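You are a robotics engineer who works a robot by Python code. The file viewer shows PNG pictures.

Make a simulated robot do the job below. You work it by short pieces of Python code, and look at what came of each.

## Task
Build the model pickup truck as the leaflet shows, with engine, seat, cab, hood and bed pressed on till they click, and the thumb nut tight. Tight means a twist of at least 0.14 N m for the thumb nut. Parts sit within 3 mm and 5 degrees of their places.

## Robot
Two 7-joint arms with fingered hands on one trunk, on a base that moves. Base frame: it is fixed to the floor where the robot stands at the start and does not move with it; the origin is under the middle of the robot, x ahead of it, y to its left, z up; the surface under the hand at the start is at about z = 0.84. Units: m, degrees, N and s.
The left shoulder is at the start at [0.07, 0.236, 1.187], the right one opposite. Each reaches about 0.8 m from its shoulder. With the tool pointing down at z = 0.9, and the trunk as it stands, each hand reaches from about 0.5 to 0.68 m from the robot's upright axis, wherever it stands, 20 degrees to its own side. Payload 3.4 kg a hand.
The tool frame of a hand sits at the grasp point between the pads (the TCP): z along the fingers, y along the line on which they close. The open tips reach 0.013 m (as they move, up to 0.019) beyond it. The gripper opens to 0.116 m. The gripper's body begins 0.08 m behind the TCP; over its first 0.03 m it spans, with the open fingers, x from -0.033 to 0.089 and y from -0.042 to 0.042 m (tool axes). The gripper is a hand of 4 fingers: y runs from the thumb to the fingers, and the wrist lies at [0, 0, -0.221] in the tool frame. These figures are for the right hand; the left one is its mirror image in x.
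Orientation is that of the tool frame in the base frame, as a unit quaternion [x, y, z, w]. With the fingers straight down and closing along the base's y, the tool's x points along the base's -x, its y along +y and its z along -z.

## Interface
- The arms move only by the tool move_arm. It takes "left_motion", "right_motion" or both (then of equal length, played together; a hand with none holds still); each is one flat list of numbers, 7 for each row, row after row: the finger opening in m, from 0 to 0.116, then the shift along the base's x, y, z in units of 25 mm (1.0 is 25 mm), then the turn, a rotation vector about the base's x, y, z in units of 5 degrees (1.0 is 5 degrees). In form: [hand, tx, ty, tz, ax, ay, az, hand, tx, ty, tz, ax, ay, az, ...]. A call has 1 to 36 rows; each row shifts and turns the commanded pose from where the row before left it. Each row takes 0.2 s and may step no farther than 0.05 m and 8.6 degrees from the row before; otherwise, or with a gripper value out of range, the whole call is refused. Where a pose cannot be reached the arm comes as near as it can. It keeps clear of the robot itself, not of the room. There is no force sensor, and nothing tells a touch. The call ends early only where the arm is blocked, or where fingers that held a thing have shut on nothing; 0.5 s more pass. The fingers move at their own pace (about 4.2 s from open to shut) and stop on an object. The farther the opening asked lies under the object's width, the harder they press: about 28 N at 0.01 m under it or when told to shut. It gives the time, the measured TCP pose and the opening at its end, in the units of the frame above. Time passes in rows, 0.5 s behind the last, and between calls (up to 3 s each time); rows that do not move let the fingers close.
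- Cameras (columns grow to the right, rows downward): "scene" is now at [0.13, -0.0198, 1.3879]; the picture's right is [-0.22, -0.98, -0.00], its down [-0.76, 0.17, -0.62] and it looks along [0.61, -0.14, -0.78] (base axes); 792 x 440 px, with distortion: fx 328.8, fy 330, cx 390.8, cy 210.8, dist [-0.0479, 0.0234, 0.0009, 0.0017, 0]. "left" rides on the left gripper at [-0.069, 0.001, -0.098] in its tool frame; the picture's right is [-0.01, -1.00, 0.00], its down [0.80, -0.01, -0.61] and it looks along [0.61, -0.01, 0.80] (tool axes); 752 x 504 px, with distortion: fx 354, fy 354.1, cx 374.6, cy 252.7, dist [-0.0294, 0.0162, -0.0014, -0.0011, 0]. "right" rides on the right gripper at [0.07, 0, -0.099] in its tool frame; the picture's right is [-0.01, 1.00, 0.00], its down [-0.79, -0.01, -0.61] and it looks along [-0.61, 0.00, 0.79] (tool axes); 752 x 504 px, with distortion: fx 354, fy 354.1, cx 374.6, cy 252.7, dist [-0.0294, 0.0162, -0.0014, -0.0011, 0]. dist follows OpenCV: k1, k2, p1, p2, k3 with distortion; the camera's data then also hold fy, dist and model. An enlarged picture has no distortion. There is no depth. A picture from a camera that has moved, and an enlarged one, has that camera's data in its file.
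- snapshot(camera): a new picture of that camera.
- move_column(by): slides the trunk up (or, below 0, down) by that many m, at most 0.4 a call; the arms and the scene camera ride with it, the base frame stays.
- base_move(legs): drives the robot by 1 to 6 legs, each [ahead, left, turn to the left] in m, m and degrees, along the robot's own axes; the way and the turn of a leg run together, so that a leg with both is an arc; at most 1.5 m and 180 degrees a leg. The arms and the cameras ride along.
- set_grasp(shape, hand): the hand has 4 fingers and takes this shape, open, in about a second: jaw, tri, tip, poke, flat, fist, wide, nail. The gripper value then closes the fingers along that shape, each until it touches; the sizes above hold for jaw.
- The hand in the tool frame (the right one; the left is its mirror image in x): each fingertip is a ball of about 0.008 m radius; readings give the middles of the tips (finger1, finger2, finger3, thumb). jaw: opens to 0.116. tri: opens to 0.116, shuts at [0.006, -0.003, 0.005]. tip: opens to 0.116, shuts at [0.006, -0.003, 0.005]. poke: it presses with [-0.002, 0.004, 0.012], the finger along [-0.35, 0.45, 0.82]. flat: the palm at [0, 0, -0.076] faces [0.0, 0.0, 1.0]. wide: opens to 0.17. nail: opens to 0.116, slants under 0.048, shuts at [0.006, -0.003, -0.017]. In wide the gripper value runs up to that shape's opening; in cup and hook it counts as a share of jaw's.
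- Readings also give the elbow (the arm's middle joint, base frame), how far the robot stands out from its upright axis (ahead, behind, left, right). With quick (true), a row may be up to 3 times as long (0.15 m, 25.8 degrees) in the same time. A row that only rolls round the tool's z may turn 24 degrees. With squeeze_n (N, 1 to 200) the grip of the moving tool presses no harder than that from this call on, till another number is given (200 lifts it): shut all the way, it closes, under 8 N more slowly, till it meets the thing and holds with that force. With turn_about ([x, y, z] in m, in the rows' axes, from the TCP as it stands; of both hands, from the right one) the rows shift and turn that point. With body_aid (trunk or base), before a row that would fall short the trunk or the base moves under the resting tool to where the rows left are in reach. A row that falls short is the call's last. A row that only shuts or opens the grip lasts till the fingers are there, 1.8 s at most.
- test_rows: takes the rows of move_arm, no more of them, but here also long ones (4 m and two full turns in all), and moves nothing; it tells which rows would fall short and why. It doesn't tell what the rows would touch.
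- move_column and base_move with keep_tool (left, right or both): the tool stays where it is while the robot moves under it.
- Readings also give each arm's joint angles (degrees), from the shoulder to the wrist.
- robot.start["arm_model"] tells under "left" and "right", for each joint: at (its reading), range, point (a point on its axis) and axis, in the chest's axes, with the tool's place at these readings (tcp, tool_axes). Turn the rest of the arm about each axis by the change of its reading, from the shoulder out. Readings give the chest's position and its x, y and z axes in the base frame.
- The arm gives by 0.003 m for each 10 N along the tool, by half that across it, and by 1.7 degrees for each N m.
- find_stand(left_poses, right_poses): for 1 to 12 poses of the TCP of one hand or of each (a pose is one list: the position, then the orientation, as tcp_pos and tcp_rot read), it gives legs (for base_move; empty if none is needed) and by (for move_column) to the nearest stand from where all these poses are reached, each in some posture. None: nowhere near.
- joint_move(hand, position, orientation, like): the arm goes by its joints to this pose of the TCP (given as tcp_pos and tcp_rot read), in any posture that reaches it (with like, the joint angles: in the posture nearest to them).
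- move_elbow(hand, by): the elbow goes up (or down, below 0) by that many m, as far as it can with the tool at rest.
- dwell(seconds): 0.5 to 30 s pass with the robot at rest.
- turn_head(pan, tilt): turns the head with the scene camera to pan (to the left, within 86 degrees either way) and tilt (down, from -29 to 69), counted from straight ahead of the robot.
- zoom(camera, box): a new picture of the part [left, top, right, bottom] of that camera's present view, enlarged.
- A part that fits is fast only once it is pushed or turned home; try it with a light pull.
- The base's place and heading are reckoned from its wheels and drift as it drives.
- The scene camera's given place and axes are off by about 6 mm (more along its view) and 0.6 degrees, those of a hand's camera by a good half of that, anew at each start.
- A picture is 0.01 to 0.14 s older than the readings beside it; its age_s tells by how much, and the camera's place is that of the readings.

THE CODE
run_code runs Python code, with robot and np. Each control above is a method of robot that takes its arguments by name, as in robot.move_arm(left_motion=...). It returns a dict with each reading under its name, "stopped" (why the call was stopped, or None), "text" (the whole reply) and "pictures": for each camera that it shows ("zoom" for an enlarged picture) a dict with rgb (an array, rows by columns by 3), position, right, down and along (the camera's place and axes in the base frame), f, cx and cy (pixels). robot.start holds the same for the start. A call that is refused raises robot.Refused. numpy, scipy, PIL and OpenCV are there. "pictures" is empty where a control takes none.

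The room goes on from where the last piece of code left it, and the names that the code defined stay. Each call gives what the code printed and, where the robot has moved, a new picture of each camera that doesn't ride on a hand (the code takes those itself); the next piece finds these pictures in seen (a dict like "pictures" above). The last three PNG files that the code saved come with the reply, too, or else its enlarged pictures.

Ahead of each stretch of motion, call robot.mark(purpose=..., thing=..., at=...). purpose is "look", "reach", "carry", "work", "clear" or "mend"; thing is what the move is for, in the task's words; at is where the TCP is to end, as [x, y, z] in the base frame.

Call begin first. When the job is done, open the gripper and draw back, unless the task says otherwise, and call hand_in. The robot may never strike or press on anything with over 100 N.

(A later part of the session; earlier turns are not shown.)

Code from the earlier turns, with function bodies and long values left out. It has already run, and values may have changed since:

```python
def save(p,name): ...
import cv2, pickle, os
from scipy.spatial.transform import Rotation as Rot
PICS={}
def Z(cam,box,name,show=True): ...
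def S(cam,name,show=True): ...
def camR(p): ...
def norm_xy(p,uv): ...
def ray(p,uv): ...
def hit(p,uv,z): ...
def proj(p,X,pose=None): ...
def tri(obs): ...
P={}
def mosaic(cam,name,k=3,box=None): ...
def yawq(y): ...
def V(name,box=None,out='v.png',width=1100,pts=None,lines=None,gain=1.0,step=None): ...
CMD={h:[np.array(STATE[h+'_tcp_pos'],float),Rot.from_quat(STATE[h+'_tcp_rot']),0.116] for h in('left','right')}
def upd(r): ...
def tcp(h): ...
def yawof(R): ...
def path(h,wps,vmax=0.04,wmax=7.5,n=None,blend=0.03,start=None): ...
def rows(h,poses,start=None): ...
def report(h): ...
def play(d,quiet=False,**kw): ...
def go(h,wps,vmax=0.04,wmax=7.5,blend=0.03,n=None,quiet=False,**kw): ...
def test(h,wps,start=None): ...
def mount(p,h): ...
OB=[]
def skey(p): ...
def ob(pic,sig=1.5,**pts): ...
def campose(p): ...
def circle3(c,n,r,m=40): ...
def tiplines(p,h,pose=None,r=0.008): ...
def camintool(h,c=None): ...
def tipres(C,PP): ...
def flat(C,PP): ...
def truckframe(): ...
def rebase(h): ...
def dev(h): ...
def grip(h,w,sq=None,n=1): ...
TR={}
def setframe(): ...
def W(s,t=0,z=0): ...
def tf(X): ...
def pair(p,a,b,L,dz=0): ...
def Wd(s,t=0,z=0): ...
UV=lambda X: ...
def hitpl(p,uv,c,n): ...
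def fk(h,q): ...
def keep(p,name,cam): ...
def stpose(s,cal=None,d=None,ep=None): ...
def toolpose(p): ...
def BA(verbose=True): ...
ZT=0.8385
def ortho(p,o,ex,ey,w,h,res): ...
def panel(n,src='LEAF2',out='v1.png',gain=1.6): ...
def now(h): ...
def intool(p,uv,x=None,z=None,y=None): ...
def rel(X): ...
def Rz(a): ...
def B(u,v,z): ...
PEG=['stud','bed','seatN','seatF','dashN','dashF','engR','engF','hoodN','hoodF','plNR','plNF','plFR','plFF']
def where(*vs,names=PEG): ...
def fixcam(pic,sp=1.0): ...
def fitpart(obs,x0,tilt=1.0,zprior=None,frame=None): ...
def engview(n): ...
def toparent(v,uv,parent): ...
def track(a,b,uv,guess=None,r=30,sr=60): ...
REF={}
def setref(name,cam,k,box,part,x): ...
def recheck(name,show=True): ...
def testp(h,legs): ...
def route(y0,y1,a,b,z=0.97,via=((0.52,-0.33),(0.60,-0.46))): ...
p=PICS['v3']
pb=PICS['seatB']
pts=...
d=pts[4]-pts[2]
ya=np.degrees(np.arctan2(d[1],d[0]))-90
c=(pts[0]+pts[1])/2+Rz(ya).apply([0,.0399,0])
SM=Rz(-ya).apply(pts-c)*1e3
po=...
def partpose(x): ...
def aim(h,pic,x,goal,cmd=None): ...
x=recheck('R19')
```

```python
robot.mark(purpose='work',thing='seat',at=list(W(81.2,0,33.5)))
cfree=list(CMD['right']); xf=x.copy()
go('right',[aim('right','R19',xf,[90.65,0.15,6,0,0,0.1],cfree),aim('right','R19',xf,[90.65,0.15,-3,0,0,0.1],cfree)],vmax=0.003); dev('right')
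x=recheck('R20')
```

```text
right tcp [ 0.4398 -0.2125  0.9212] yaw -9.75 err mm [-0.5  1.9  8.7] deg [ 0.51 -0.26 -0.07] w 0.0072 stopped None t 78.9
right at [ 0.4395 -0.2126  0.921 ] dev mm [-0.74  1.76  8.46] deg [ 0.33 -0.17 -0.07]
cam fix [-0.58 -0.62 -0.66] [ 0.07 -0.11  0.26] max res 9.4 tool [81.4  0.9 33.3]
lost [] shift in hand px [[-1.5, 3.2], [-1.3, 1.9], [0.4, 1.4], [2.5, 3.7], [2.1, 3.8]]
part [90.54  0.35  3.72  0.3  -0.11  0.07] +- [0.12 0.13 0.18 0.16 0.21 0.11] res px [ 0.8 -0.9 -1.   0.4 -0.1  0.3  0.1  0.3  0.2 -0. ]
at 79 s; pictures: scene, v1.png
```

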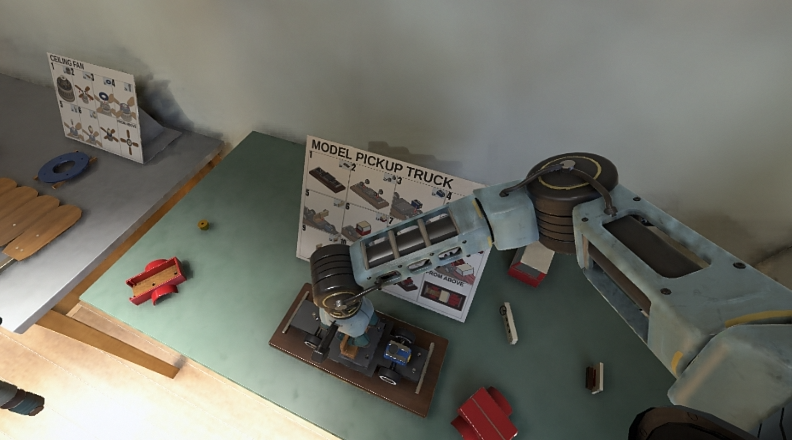

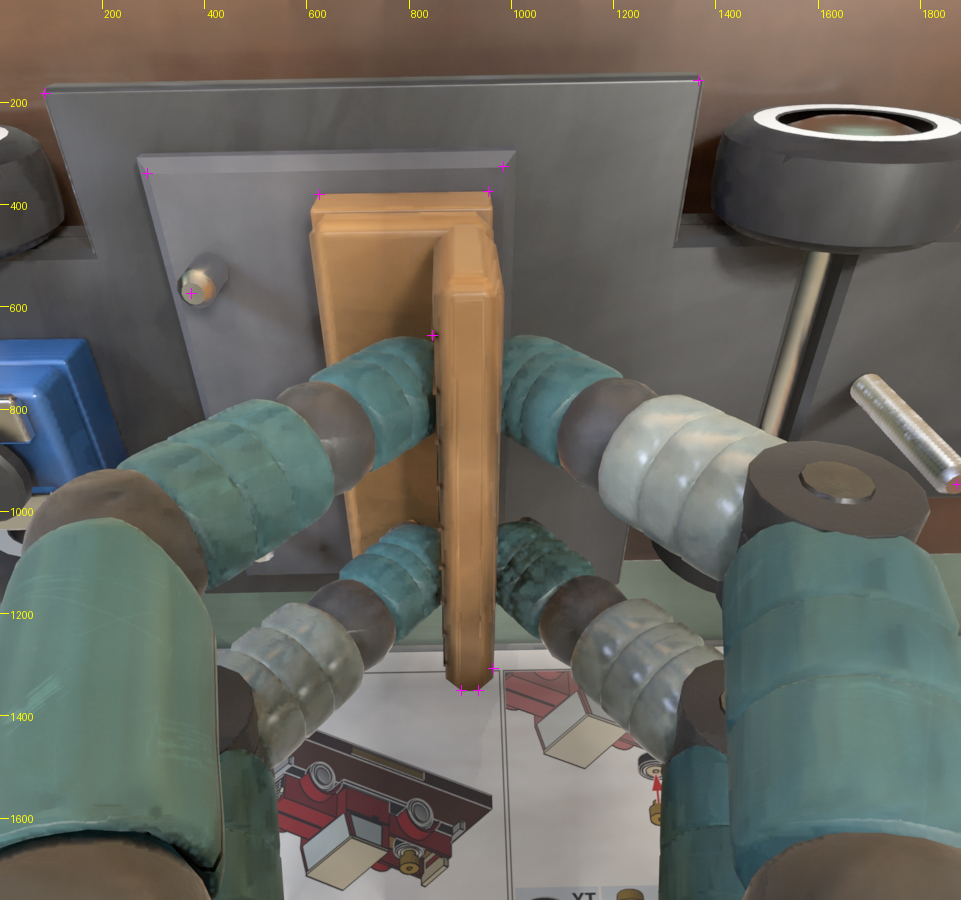

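```python
for n in('p11BL','stud'): REF['world'].pop(n)
OB[:]=[o for o in OB if not(o[1] in(skey(PICS['R19']),skey(PICS['R20'])) and o[0] in('p11BL','stud'))]
fixcam('R20')
go('right',[(CMD['right'][0]+[0,0,0.009],)],vmax=0.004); dev('right')
x=recheck('R21',False)
V('R6',[2080,100,2520,680],'v1.png',gain=1.3); V('S6y',[60,590,300,950],'v2.png',gain=1.3); V('S5y',[130,420,400,670],'v3.png',gain=1.3)
```

```text
cam fix [-0.19 -0.36 -0.78] [-0.03  0.03  0.06] max res 2.9 tool [81.5  1.1 33. ]
right tcp [ 0.4399 -0.2125  0.9215] yaw -9.64 err mm [-0.4  1.9 -0. ] deg [ 0.18 -0.01  0.04] w 0.0071 stopped None t 79.9
right at [ 0.439  -0.2131  0.9218] dev mm [-1.25  1.28  0.21] deg [0.21 0.08 0.06]
cam fix [ 1.02  0.65 -1.77] [-0.01  0.    0.04] max res 2.6 tool [81.4  1.2 33.2]
lost [] shift in hand px [[-0.6, 1.1], [-0.8, 0.6], [-0.0, -1.0], [-0.1, 1.3], [1.3, 1.3]]
part [90.73  0.38  3.46 -0.02 -0.25 -0.13] +- [0.12 0.13 0.18 0.16 0.21 0.11] res px [ 0.9 -0.9 -1.   0.4 -0.1  0.2  1.   0.2 -0.7  0.1]
at 80 s; pictures: scene, v1.png, v2.png, v3.png
```

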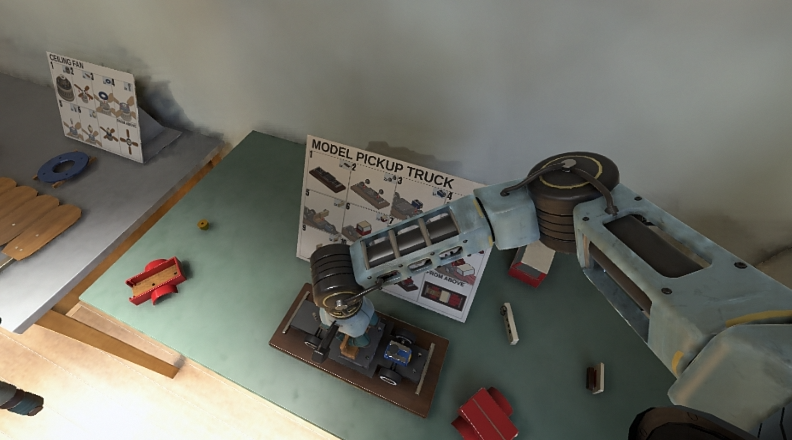

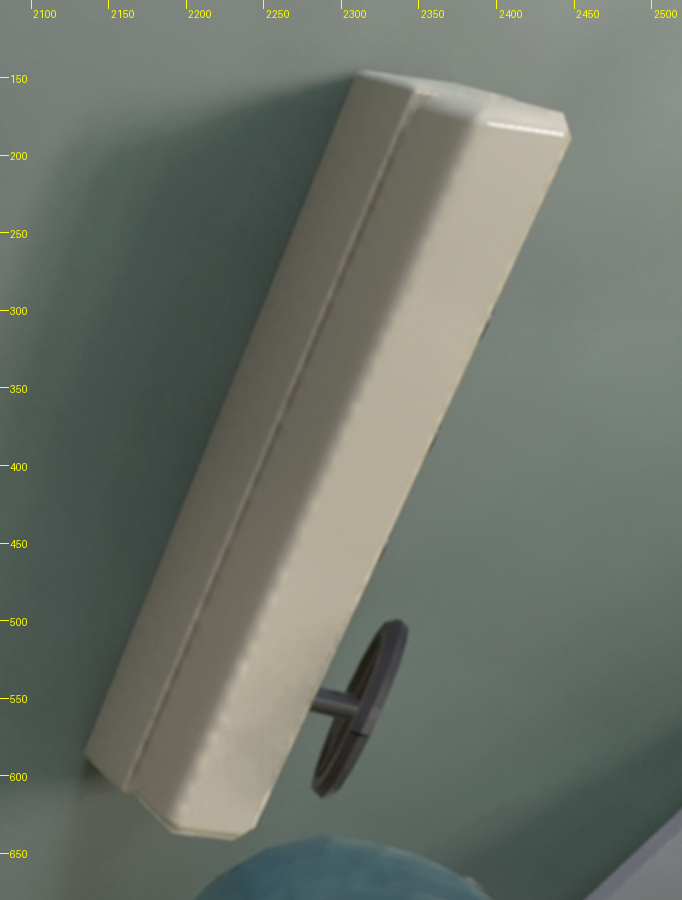

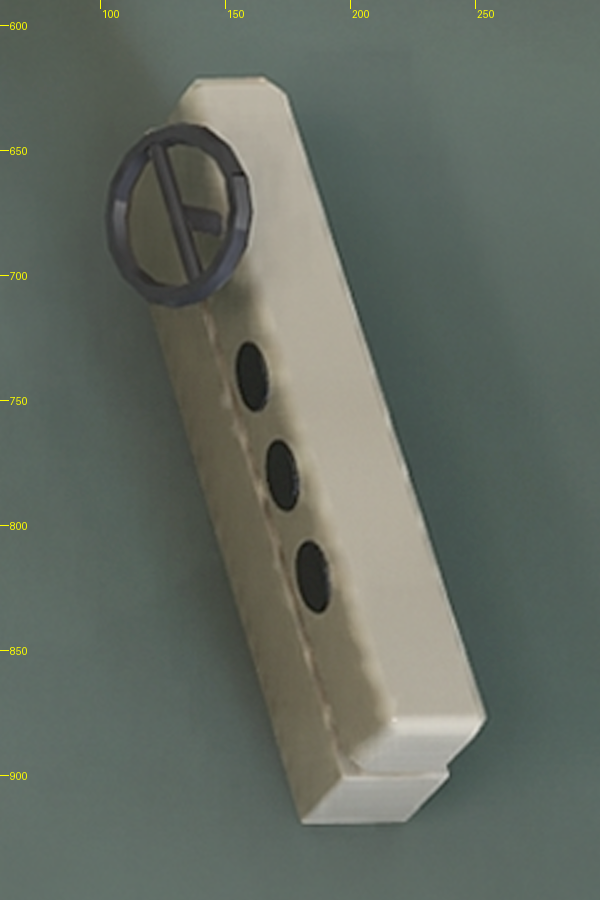

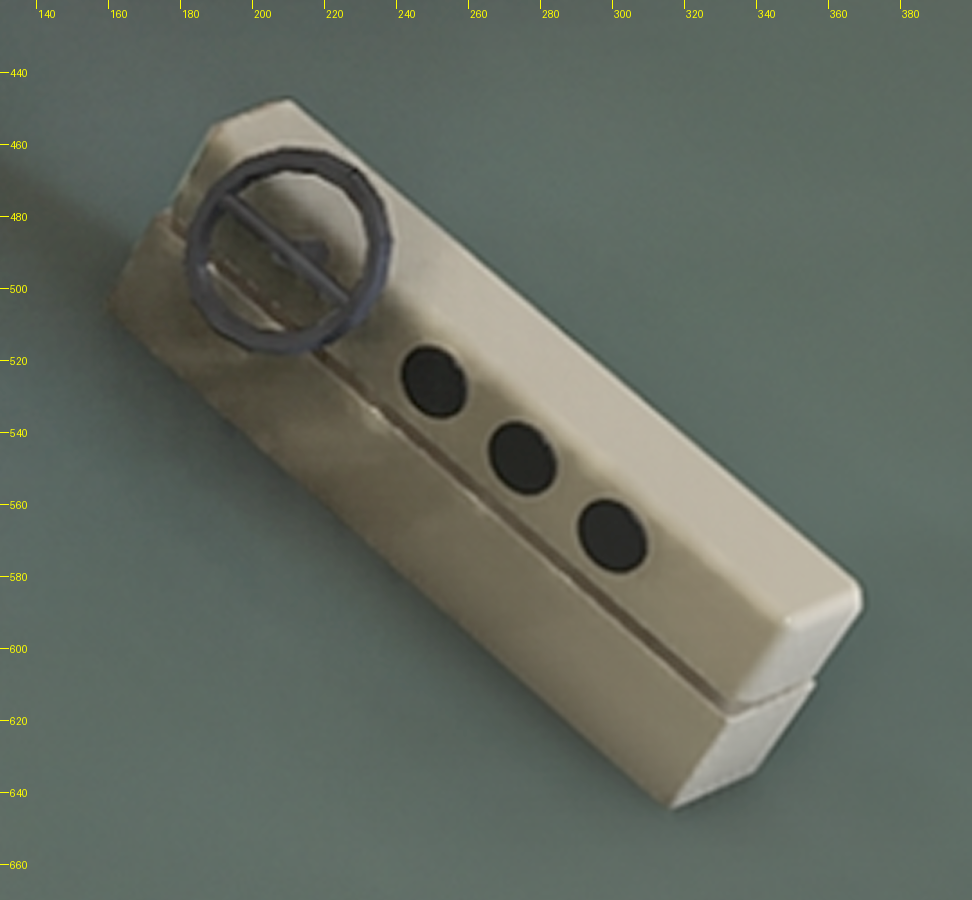

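```python
a=hit(PICS['v1'],(358,70),ZT+.0005); b=hit(PICS['v1'],(84,752),ZT+.0005); c=hit(PICS['v2'],(303,824),ZT+.0005); d=hit(PICS['v2'],(405,822),ZT+.0005)
print(a,b,c,d,np.linalg.norm(a-b),np.linalg.norm(c-d),hit(PICS['v3'],(671,810),ZT),hit(PICS['v3'],(104,308),ZT))
dh=np.degrees(np.arctan2(*(b-a)[[1,0]]))-90; dc=(a+b)/2+Rz(dh).apply([-.006,0,0]); dc[2]=ZT
sw=tri([('v1',(360,708)),('v2',(180,215)),('v3',(289,250))]); print(dh,dc,Rz(-dh).apply(sw[0]-dc)*1e3,sw[1],[Rz(-dh).apply(P[k]-dc)*1e3 for k in('d1','d2','d3')])
print(Rz(-dh).apply(hit(PICS['v1'],(398,619),sw[0][2])-dc)*1e3)
dg=dc+Rz(dh).apply([0,-.0175,0.027])
c0=CMD['right'][0].copy(); y0=TR['yaw']+450; y1=dh+270
wp=[(c0*[1,1,0]+[0,0,.975],),(B(0.52,-0.33,.975),yawq(y1+55),0.03),(dg+[0,0,.10],yawq(y1)),(dg+[0,0,.045],)]
testp('right',wp+[(dg,),(dg+[0,0,.1],),(B(0.52,-0.33,.975),),(W(124.7,-17.5,80),yawq(TR['yaw']+270)),(W(124.7,-17.5,30),)])
```

```text
[ 0.5076 -0.5351  0.839 ] [ 0.5849 -0.5162  0.839 ] [ 0.5049 -0.5236  0.839 ] [ 0.5076 -0.5348  0.839 ] 0.07956270215018824 0.011534583461163138 [ 0.5052 -0.5241  0.8385] [ 0.5827 -0.5049  0.8385]
-76.2560501834686 [ 0.5448 -0.5198  0.8385] [-11.4419  22.0798  27.4883] [0.16, 0.1, 0.15] [array([ -6.0744, -19.696 ,  22.0477]), array([-6.0509, -7.5799, 22.0279]), array([-6.0114,  4.4719, 21.8799])]
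[-10.928   11.2762  27.4883]
every row is in reach
at 80 s; pictures: scene
```

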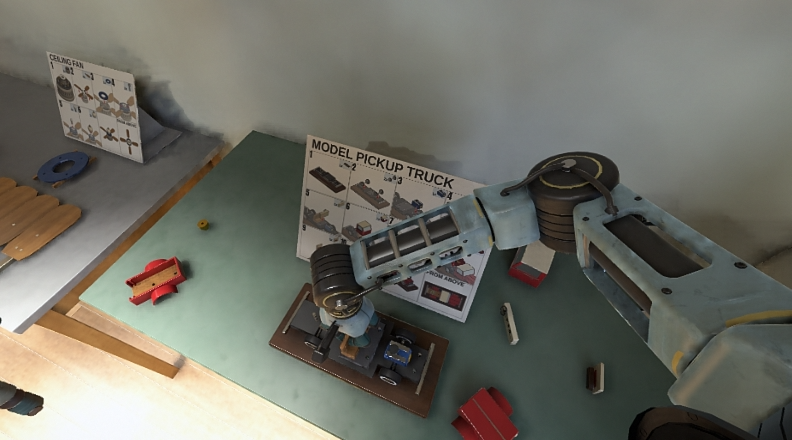

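```python
robot.mark(purpose='clear',thing='seat',at=list(wp[0][0]))
grip('right',0.022)
robot.mark(purpose='reach',thing='dashboard',at=list(dg))
go('right',wp,blend=0.03); dev('right')
mosaic('right','R22',3); V('R22',None,'v2.png',gain=1.3); V('R22',[900,0,1400,750],'v1.png',gain=1.3)
mosaic('scene','S9',6,[260,275,460,420]); V('S9',None,'v3.png',gain=1.3)
```

```text
right tcp [ 0.4406 -0.2123  0.9223] yaw -9.64 err mm [0.3 2.1 0.8] deg [ 0.3  -0.02  0.04] w 0.0231 stopped None t 80.9
[[0.0186, 0.0186, 0.0036], [-0.0186, 0.0185, 0.0044], [-0.0189, -0.0194, 0.0044], [0.0188, -0.0188, 0.0049]]
right tcp [ 0.5277 -0.5239  0.9127] yaw -166.22 err mm [-0.1  0.1  2.2] deg [-0.35  0.07  0.04] w 0.0306 stopped None t 87.4
right at [ 0.528  -0.524   0.9127] dev mm [ 0.17 -0.04  2.19] deg [-0.31  0.07  0.12]
at 87 s; pictures: scene, v2.png, v1.png, v3.png
```

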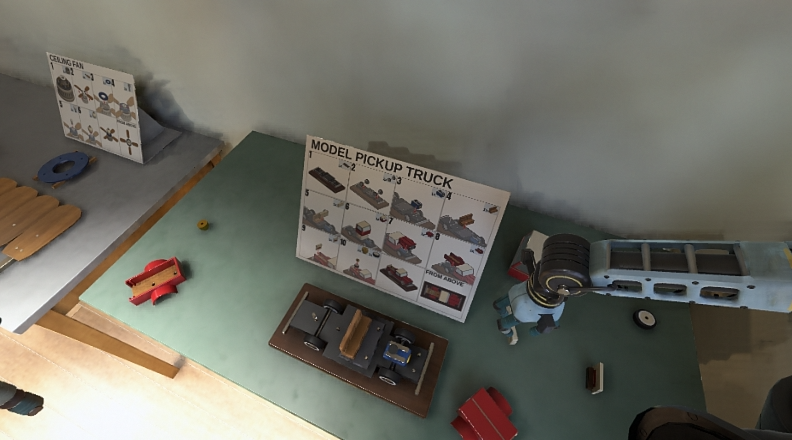

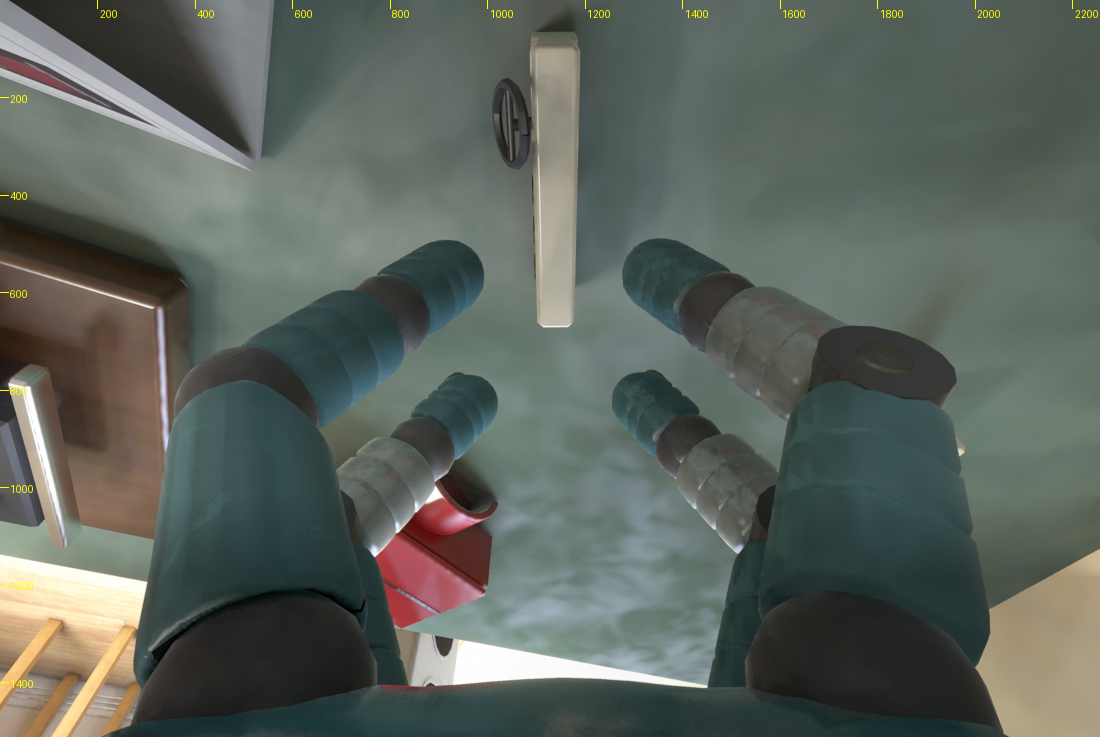

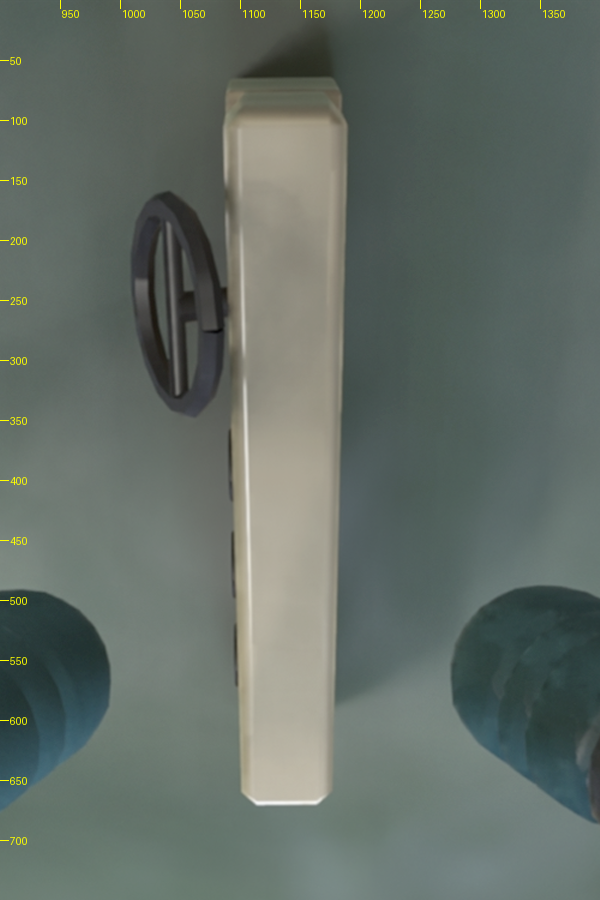

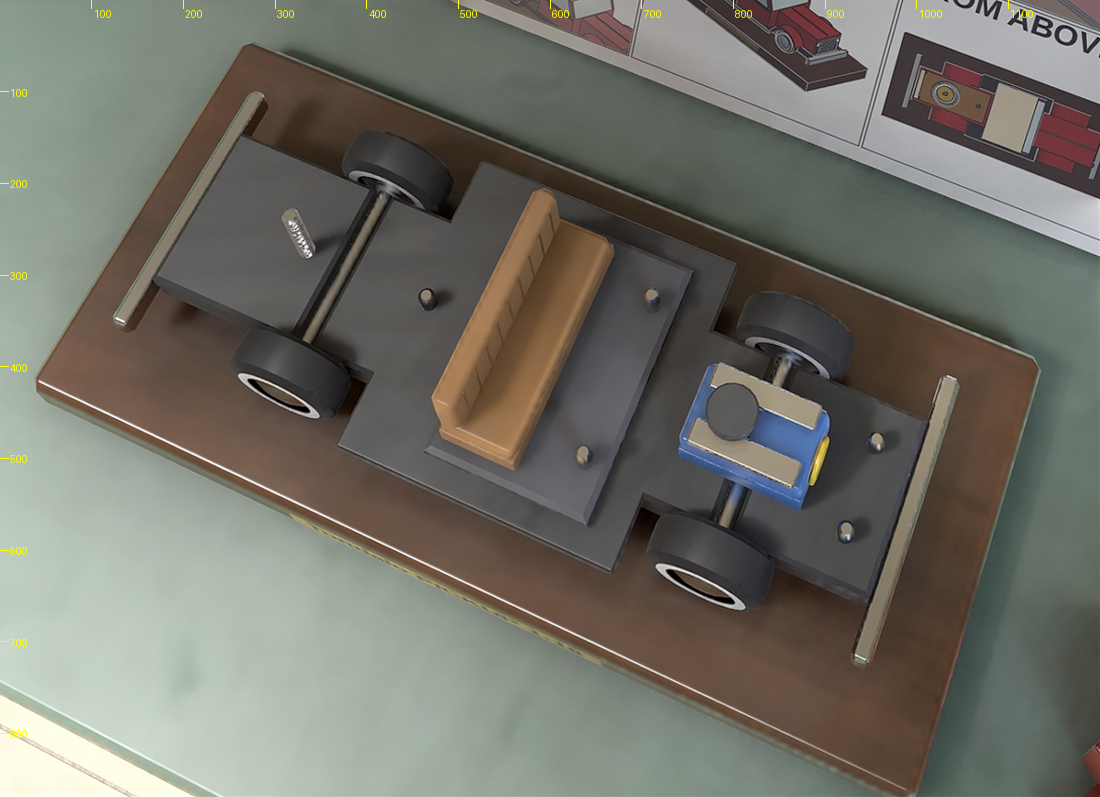

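```python
p=PICS['v1']; t,Q=toolpose(p); print(t)
L=[rel(hit(p,uv,ZT+z)) for uv,z in[((233,79),.0005),((335,78),.0005),((258,803),.030),((317,803),.030),((177,306),.0275)]]; print(L)
xc=(L[0][0]+L[1][0])/2-40; yc=np.mean([l[1] for l in L[:4]]); print(xc,yc)
dxy=Q@np.array([xc-17.5,yc,50])/1000; dxy[2]=0
c0=CMD['right'][0].copy(); dz=ZT+0.027-t[2]
if np.linalg.norm(dxy)<0.003:
    go('right',[(c0+dxy+[0,0,-.018],None,0.024),(c0+dxy+[0,0,dz],)],vmax=0.015); dev('right')
    mosaic('right','R23',4,[280,0,470,320]); V('R23',None,'v1.png',gain=1.3)
    grip('right',0.0,12)
    mosaic('right','R24',4,[280,0,470,320]); V('R24',None,'v2.png',gain=1.3)
```

```text
[ 0.5282 -0.5241  0.9127]
[array([57.8, -4.3, 73.5]), array([57.7,  7.2, 73.6]), array([-20.1,  -2.7,  44.2]), array([-20.2,   5. ,  44.3]), array([ 40. , -10.1,  46.5])]
17.75 1.3
right tcp [ 0.5296 -0.5251  0.8647] yaw -166.22 err mm [1.3 0.3 1.4] deg [-0.35  0.07  0.04] w 0.0235 stopped None t 88.8
right at [ 0.5295 -0.5247  0.8652] dev mm [1.26 0.71 1.91] deg [-0.33  0.15  0.12]
right tcp [ 0.5295 -0.5251  0.8645] yaw -166.22 err mm [1.2 0.3 1.2] deg [-0.35  0.07  0.04] w 0.0079 stopped None t 90.3
[[0.0196, 0.0132, 0.0041], [-0.0187, 0.0108, 0.0049], [-0.0186, -0.0116, 0.0039], [0.0188, -0.0092, 0.0044]]
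at 90 s; pictures: scene, v1.png, v2.png
```

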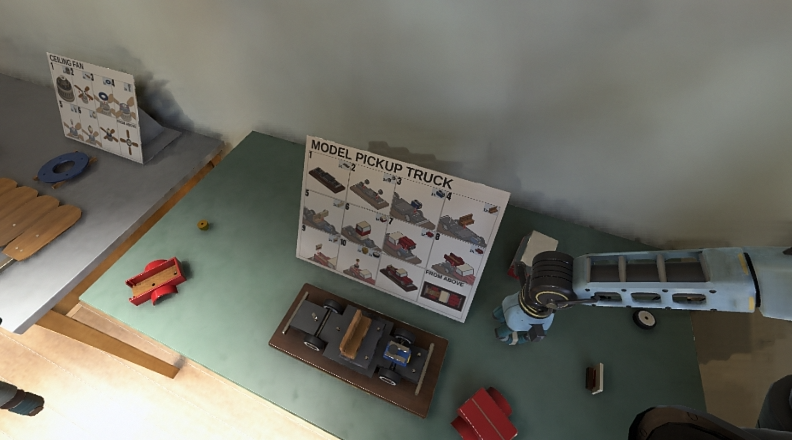

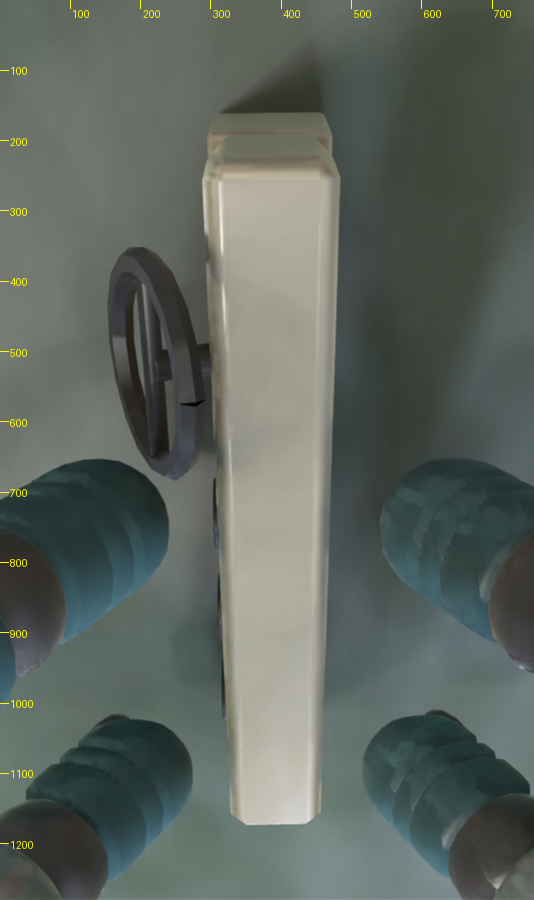

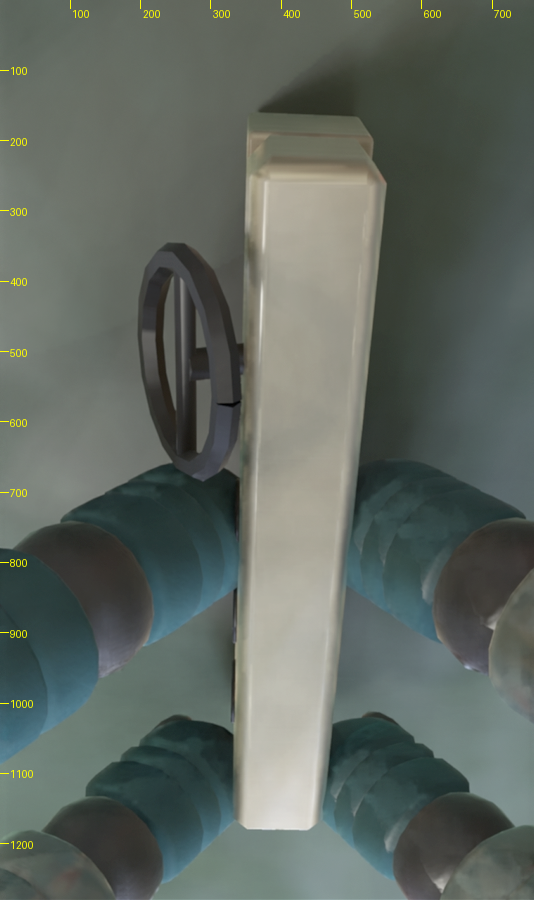

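```python
p=PICS['v1']
pts=np.array([hit(p,uv,ZT+z) for uv,z in[((215,115),.0005),((322,113),.0005),((246,824),.030),((307,823),.030),((203,402),.037),((220,181),.030),((322,180),.030)]])
d=pts[0]+pts[1]-pts[2]-pts[3]; ya=np.degrees(np.arctan2(d[1],d[0]))-90; c=(pts[0]+pts[1])/2+Rz(ya).apply([0,-.0399,0]); c[2]=ZT
DM=Rz(-ya).apply(pts-c)*1e3; print(ya,c,DM.round(2))
t,Q=toolpose('v2')
xh=fitpart([('v2',m,uv) for m,uv in zip(DM,[(251,113),(358,117),(247,829),(308,829),(239,403),(266,181),(369,184)])],[0,0,0,0,0,0],frame=lambda s,t_,z:c+Rz(ya).apply(np.array([s,t_,z])/1e3))
a0=c+Rz(ya).apply(xh[:3]/1e3); A0=Rz(ya+xh[5]); b0,B0=partpose(np.array([124.7,0,4,0,0,0.])); D=B0*A0.inv(); tgt=b0+D.apply(t-a0); Rt=D*CMD['right'][1]; print(tf(tgt),yawof(Rt))
robot.mark(purpose='carry',thing='dashboard',at=list(tgt))
c0=CMD['right'][0].copy()
go('right',[(c0+[0,0,.105],),(B(0.52,-0.33,.975),Rt),(tgt+[0,0,.055],),(tgt+[0,0,.021],)],vmax=0.03,blend=0.03); dev('right')
mosaic('right','R25',4,[120,0,630,400]); V('R25',None,'v1.png',gain=1.3,width=1400); where('v1',names=PEG+['wNF','wNR'])
```

```text
-76.17695220681485 [ 0.5456 -0.5203  0.8385] [[ -5.76  39.88   0.5 ]
 [  5.76  39.92   0.5 ]
 [ -4.01 -37.2   30.  ]
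 [  4.01 -37.17  30.  ]
 [ -6.35  21.99  37.  ]
 [ -4.38  38.51  30.  ]
 [  4.3   38.47  30.  ]]
part [ 1.81 -0.09  0.86  0.04  0.35 -2.84] +- [0.14 0.12 0.24 0.17 0.24 0.12] res px [-0.5 -0.   0.2  0.1  0.1 -0.5  0.5  0.4 -0.9 -0.2  0.5 -0.7  0.3  0.9]
[123.7 -16.7  30.2] -186.78821464462143
right tcp [ 0.4143 -0.2486  0.9399] yaw -186.65 err mm [-0.2  3.2  1.7] deg [-0.55  0.38  0.14] w 0.0075 stopped None t 94.4
right at [ 0.4153 -0.2496  0.9396] dev mm [0.8  2.26 1.47] deg [-0.52  0.2   0.28]
v1 {'bed': (180, 324), 'seatN': (415, 462), 'seatF': (390, 189), 'dashN': (586, 491), 'dashF': (605, 183), 'engR': (780, 344), 'engF': (940, 350), 'hoodN': (1031, 426), 'hoodF': (1098, 274), 'plNR': (352, 517), 'plNF': (611, 524), 'plFR': (278, 42), 'plFF': (656, 57), 'wNF': (668, 551), 'wNR': (230, 540)}
at 94 s; pictures: scene, v1.png
```

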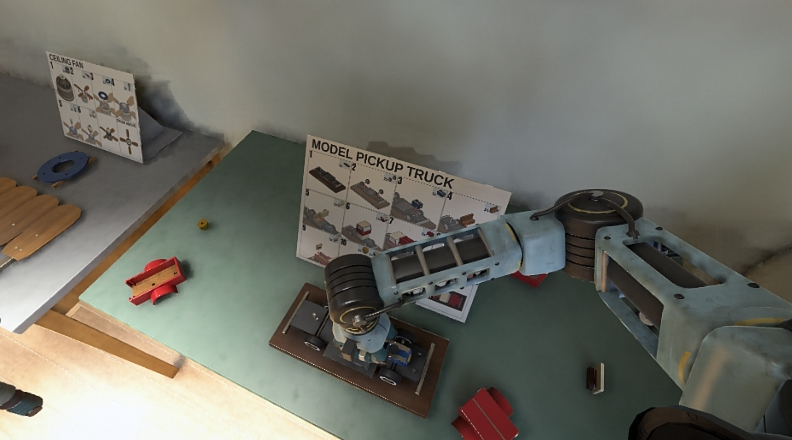

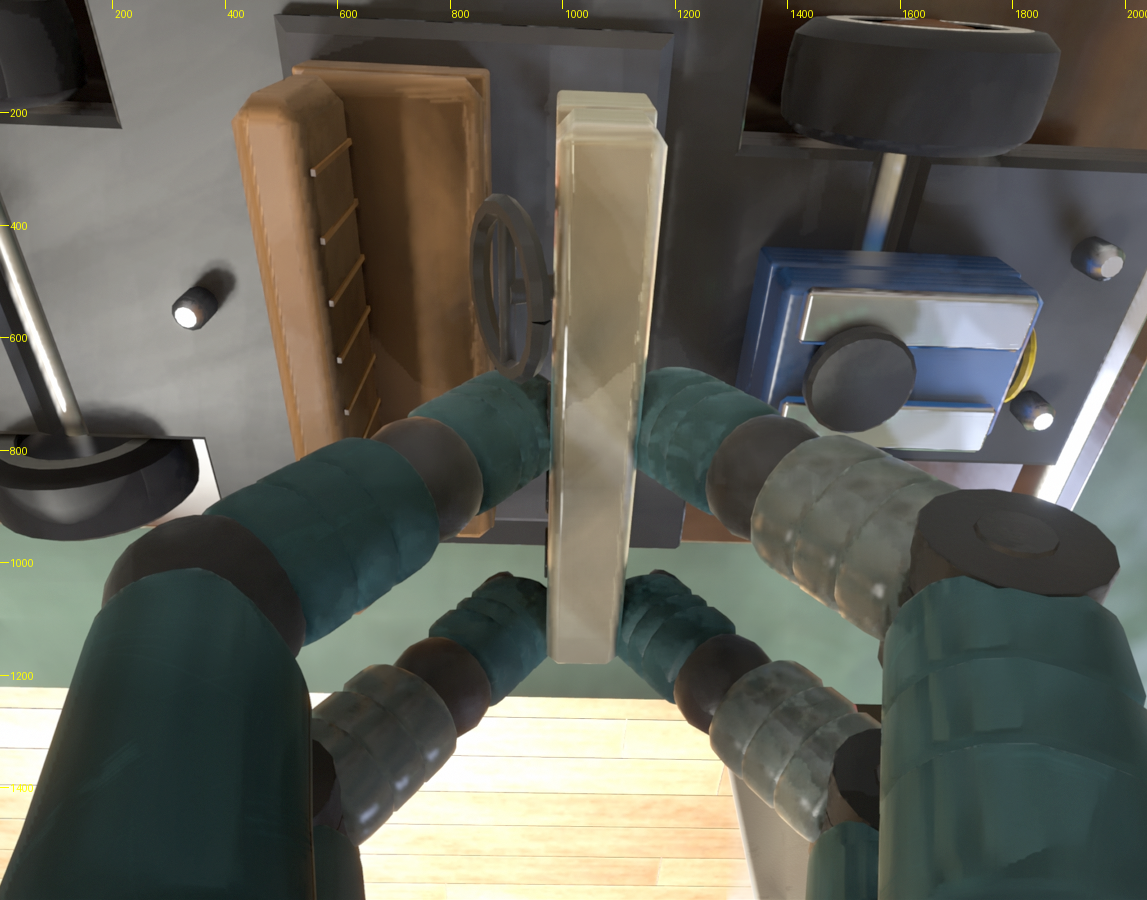

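```python
V('R25',[180,0,1380,700],'v2.png',gain=1.6,width=1500); V('R25',[900,400,2040,1220],'v3.png',gain=1.4,width=1400); where('v2','v3',names=PEG+['wNF','wNR'])
```

```text
v2 {'bed': (177, 720), 'seatF': (643, 420), 'dashF': (1120, 407), 'plFR': (393, 94), 'plFF': (1233, 127)}
v3 {'dashN': (156, 519), 'engR': (535, 233), 'engF': (846, 245), 'hoodN': (1025, 394), 'hoodF': (1154, 96), 'plNF': (205, 583), 'wNF': (317, 637)}
at 94 s; pictures: v2.png, v3.png
```

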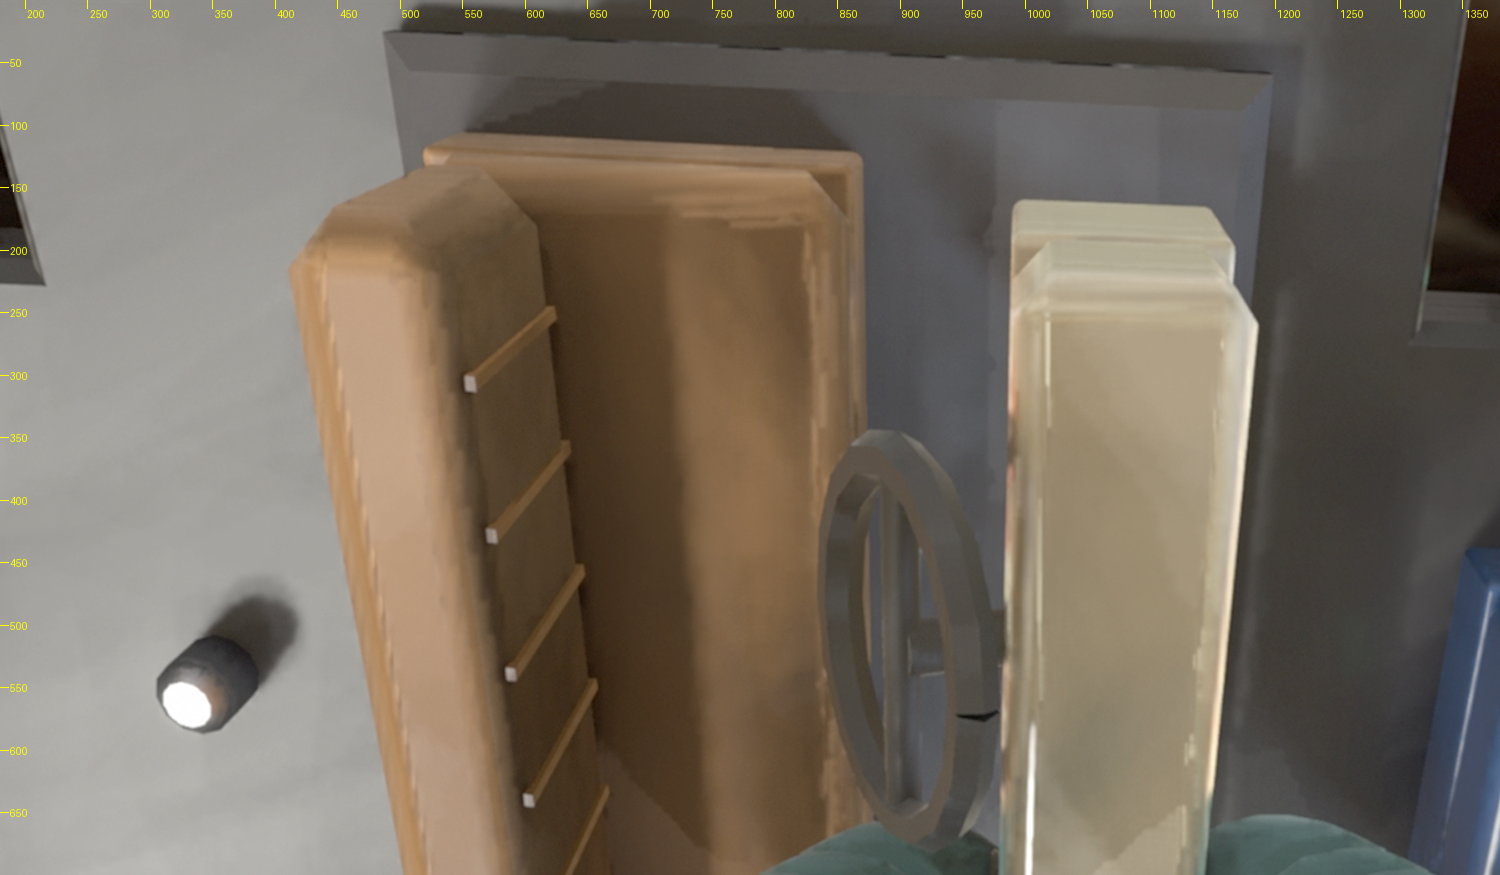

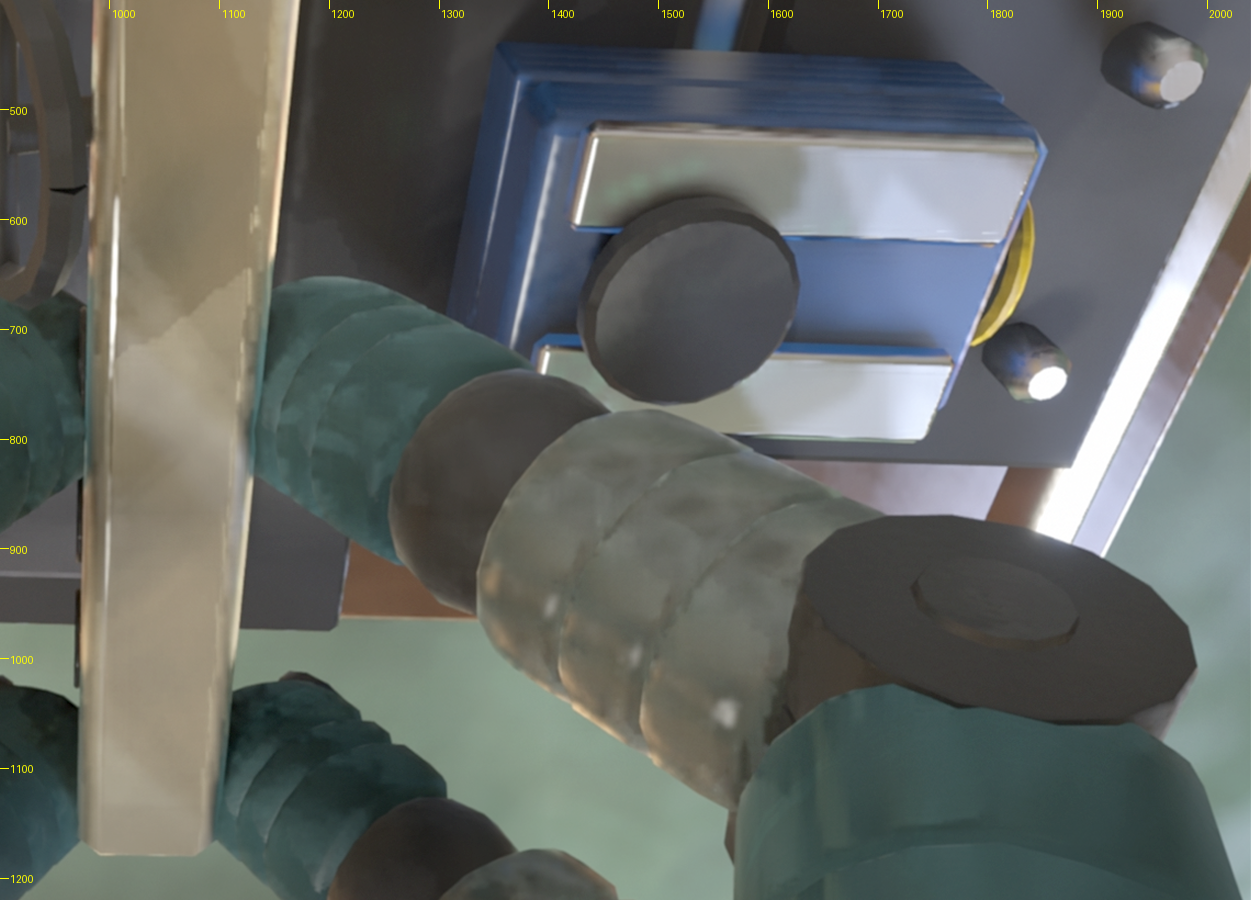

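```python
P['plFF']=W(131.2,43.4,4.5)
V('R23',None,'vx.png'); os.remove('vx.png'); p=PICS['vx']
for dz in(-0.0013,):
    pts=np.array([hit(p,uv,ZT+dz+z) for uv,z in[((215,115),.0005),((322,113),.0005),((246,824),.030),((307,823),.030),((203,402),.037),((220,181),.030),((322,180),.030)]])
    d=pts[0]+pts[1]-pts[2]-pts[3]; ya=np.degrees(np.arctan2(d[1],d[0]))-90; c=(pts[0]+pts[1])/2+Rz(ya).apply([0,-.0399,0]); c[2]=ZT+dz
    DM=Rz(-ya).apply(pts-c)*1e3; print(DM.round(2))
ob('v2',sig=1.3,bed=(187,705),plFR=(411,70),plFF=(1243,110)); ob('v3',sig=1.3,hoodF=(1181,80),hoodN=(1047,384)); ob('v3',sig=2.5,wNF=(333,630))
fixcam('v2',1.5)
po=[('v2',DM[0],(1019,200)),('v2',DM[1],(1210,207)),('v3',DM[2],(101,855)),('v3',DM[3],(195,856)),('v2',DM[4],(998,713))]
x=fitpart(po,[124,0,25,0,0,0],tilt=0.5)
t,Q=toolpose('v2'); print(Rot.from_matrix(Q).as_euler('xyz',degrees=True), tf(hit(PICS['v2'],(470,383),TR['o'][2]+.0425)),tf(hit(PICS['v2'],(529,800),TR['o'][2]+.0425)))
```

```text
[[ -5.82  39.88   0.5 ]
 [  5.82  39.92   0.5 ]
 [ -4.06 -38.31  30.  ]
 [  4.06 -38.27  30.  ]
 [ -6.44  21.66  37.  ]
 [ -4.43  38.44  30.  ]
 [  4.36  38.41  30.  ]]
cam fix [-1.31  1.56 -0.38] [ 0.03 -0.02 -0.02] max res 1.6 tool [120.8 -16.6  52. ]
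part [121.76  -0.01  24.62  -0.06   0.27   0.13] +- [0.09 0.07 0.15 0.12 0.17 0.1 ] res px [-0.1 -0.1  0.3  0.2 -0.9 -0.2  1.   0.1 -0.2  0. ]
[179.4885   0.1187  -6.5296] [86.  32.  42.5] [85.9  7.9 42.5]
at 94 s; pictures: none, as the robot has not moved
```

```python
setref('R25','right',4,[120,0,630,400],po,x); REF['r']=25
go('right',[aim('right','v2',x,[124.7,0,20,0,0,0]),aim('right','v2',x,[124.7,0,11,0,0,0])],vmax=0.005); dev('right')
x=recheck('R26')
```

```text
right tcp [ 0.4148 -0.2535  0.925 ] yaw -187.11 err mm [0.8 1.  0.5] deg [-0.17  0.28 -0.19] w 0.0077 stopped None t 96.5
right at [ 0.4147 -0.2534  0.9251] dev mm [0.68 1.18 0.56] deg [-0.17  0.22 -0.2 ]
cam fix [-0.29  0.56 -0.13] [-0.02 -0.01  0.07] max res 2.2 tool [124.8 -16.7  38. ]
lost ['wNF'] shift in hand px [[-11.8, 0.6], [-10.3, 0.1], [-0.5, 0.1], [1.9, -0.4], [0.3, -23.7]]
part [125.25  -0.33  10.21  -2.13   1.33  -0.27] +- [0.1  0.09 0.18 0.15 0.21 0.12] res px [ 2.  -0.3 -1.6 -0.4 -0.   0.2  0.1 -0.3 -0.4  0.5]
at 97 s; pictures: scene, v1.png
```

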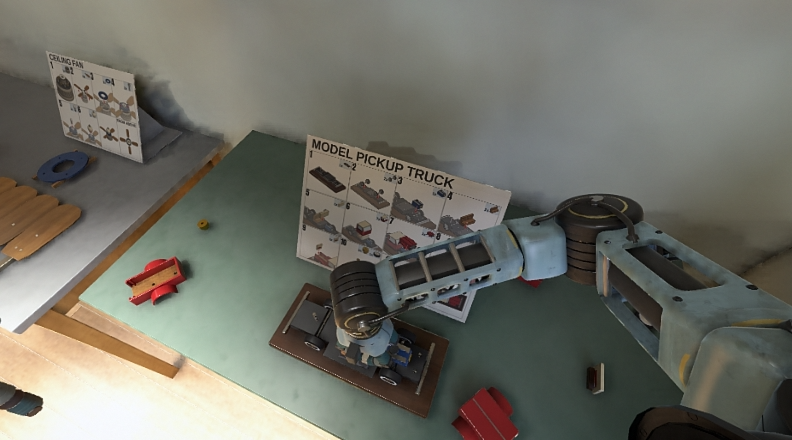

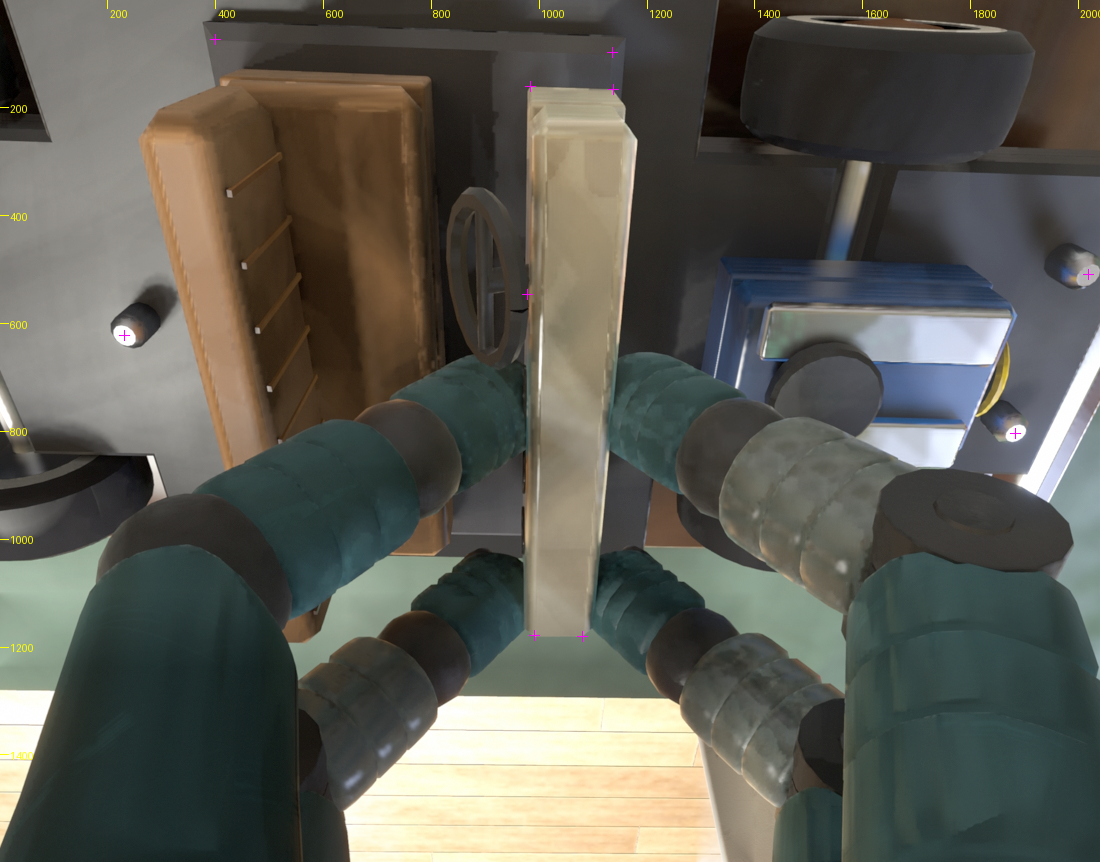

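```python
REF['part']=REF['part'][:4]; REF['world'].pop('hoodF')
go('right',[(CMD['right'][0]+Wd(-0.6,0,-7.8),)],vmax=0.004); dev('right')
x=recheck('R27')
V('R6',[1400,700,2000,1460],'vx.png'); V('S6y',[0,0,900,950],'vy.png'); os.remove('vx.png'); os.remove('vy.png')
for nm,a,b in[('RL',(432,243),(425,390)),('FL',(665,420),(237,315)),('FR',(273,718),(316,122)),('RR',(46,588),(490,187))]: print(nm,tri([('vx',a),('vy',b)]))
print(hit(PICS['vy'],(133,414),ZT),P['cabRLb'],hit(PICS['vx'],(54,358),ZT))
```

```text
right tcp [ 0.4139 -0.252   0.9185] yaw -187.11 err mm [-0.2  2.   1.8] deg [-0.17  0.28 -0.19] w 0.0078 stopped None t 97.7
right at [ 0.4139 -0.2526  0.9192] dev mm [-0.18  1.33  2.47] deg [-0.18  0.24 -0.2 ]
cam fix [ 0.54  0.76 -1.91] [-0.02 -0.03  0.08] max res 4.2 tool [124.5 -16.5  30.9]
lost ['wNF'] shift in hand px [[-11.7, 0.8], [-10.6, -0.0], [-2.2, 0.8], [-0.2, 0.1]]
part [125.22   0.08   3.66   0.07   0.18   0.21] +- [0.25 0.13 0.28 0.86 0.9  0.35] res px [ 0.2  0.4 -0.2 -0.4  0.1 -0.2 -0.2  0.2]
RL (array([ 0.6468, -0.5828,  0.9082]), [0.15, 0.15])
FL (array([ 0.6657, -0.5285,  0.9069]), [0.11, 0.11])
FR (array([ 0.7586, -0.5606,  0.9072]), [0.09, 0.09])
RR (array([ 0.7395, -0.6147,  0.9078]), [0.04, 0.04])
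[ 0.671  -0.5177  0.8385] [ 0.6467 -0.583   0.8396] [ 0.7392 -0.6151  0.8385]
at 98 s; pictures: scene, v1.png
```

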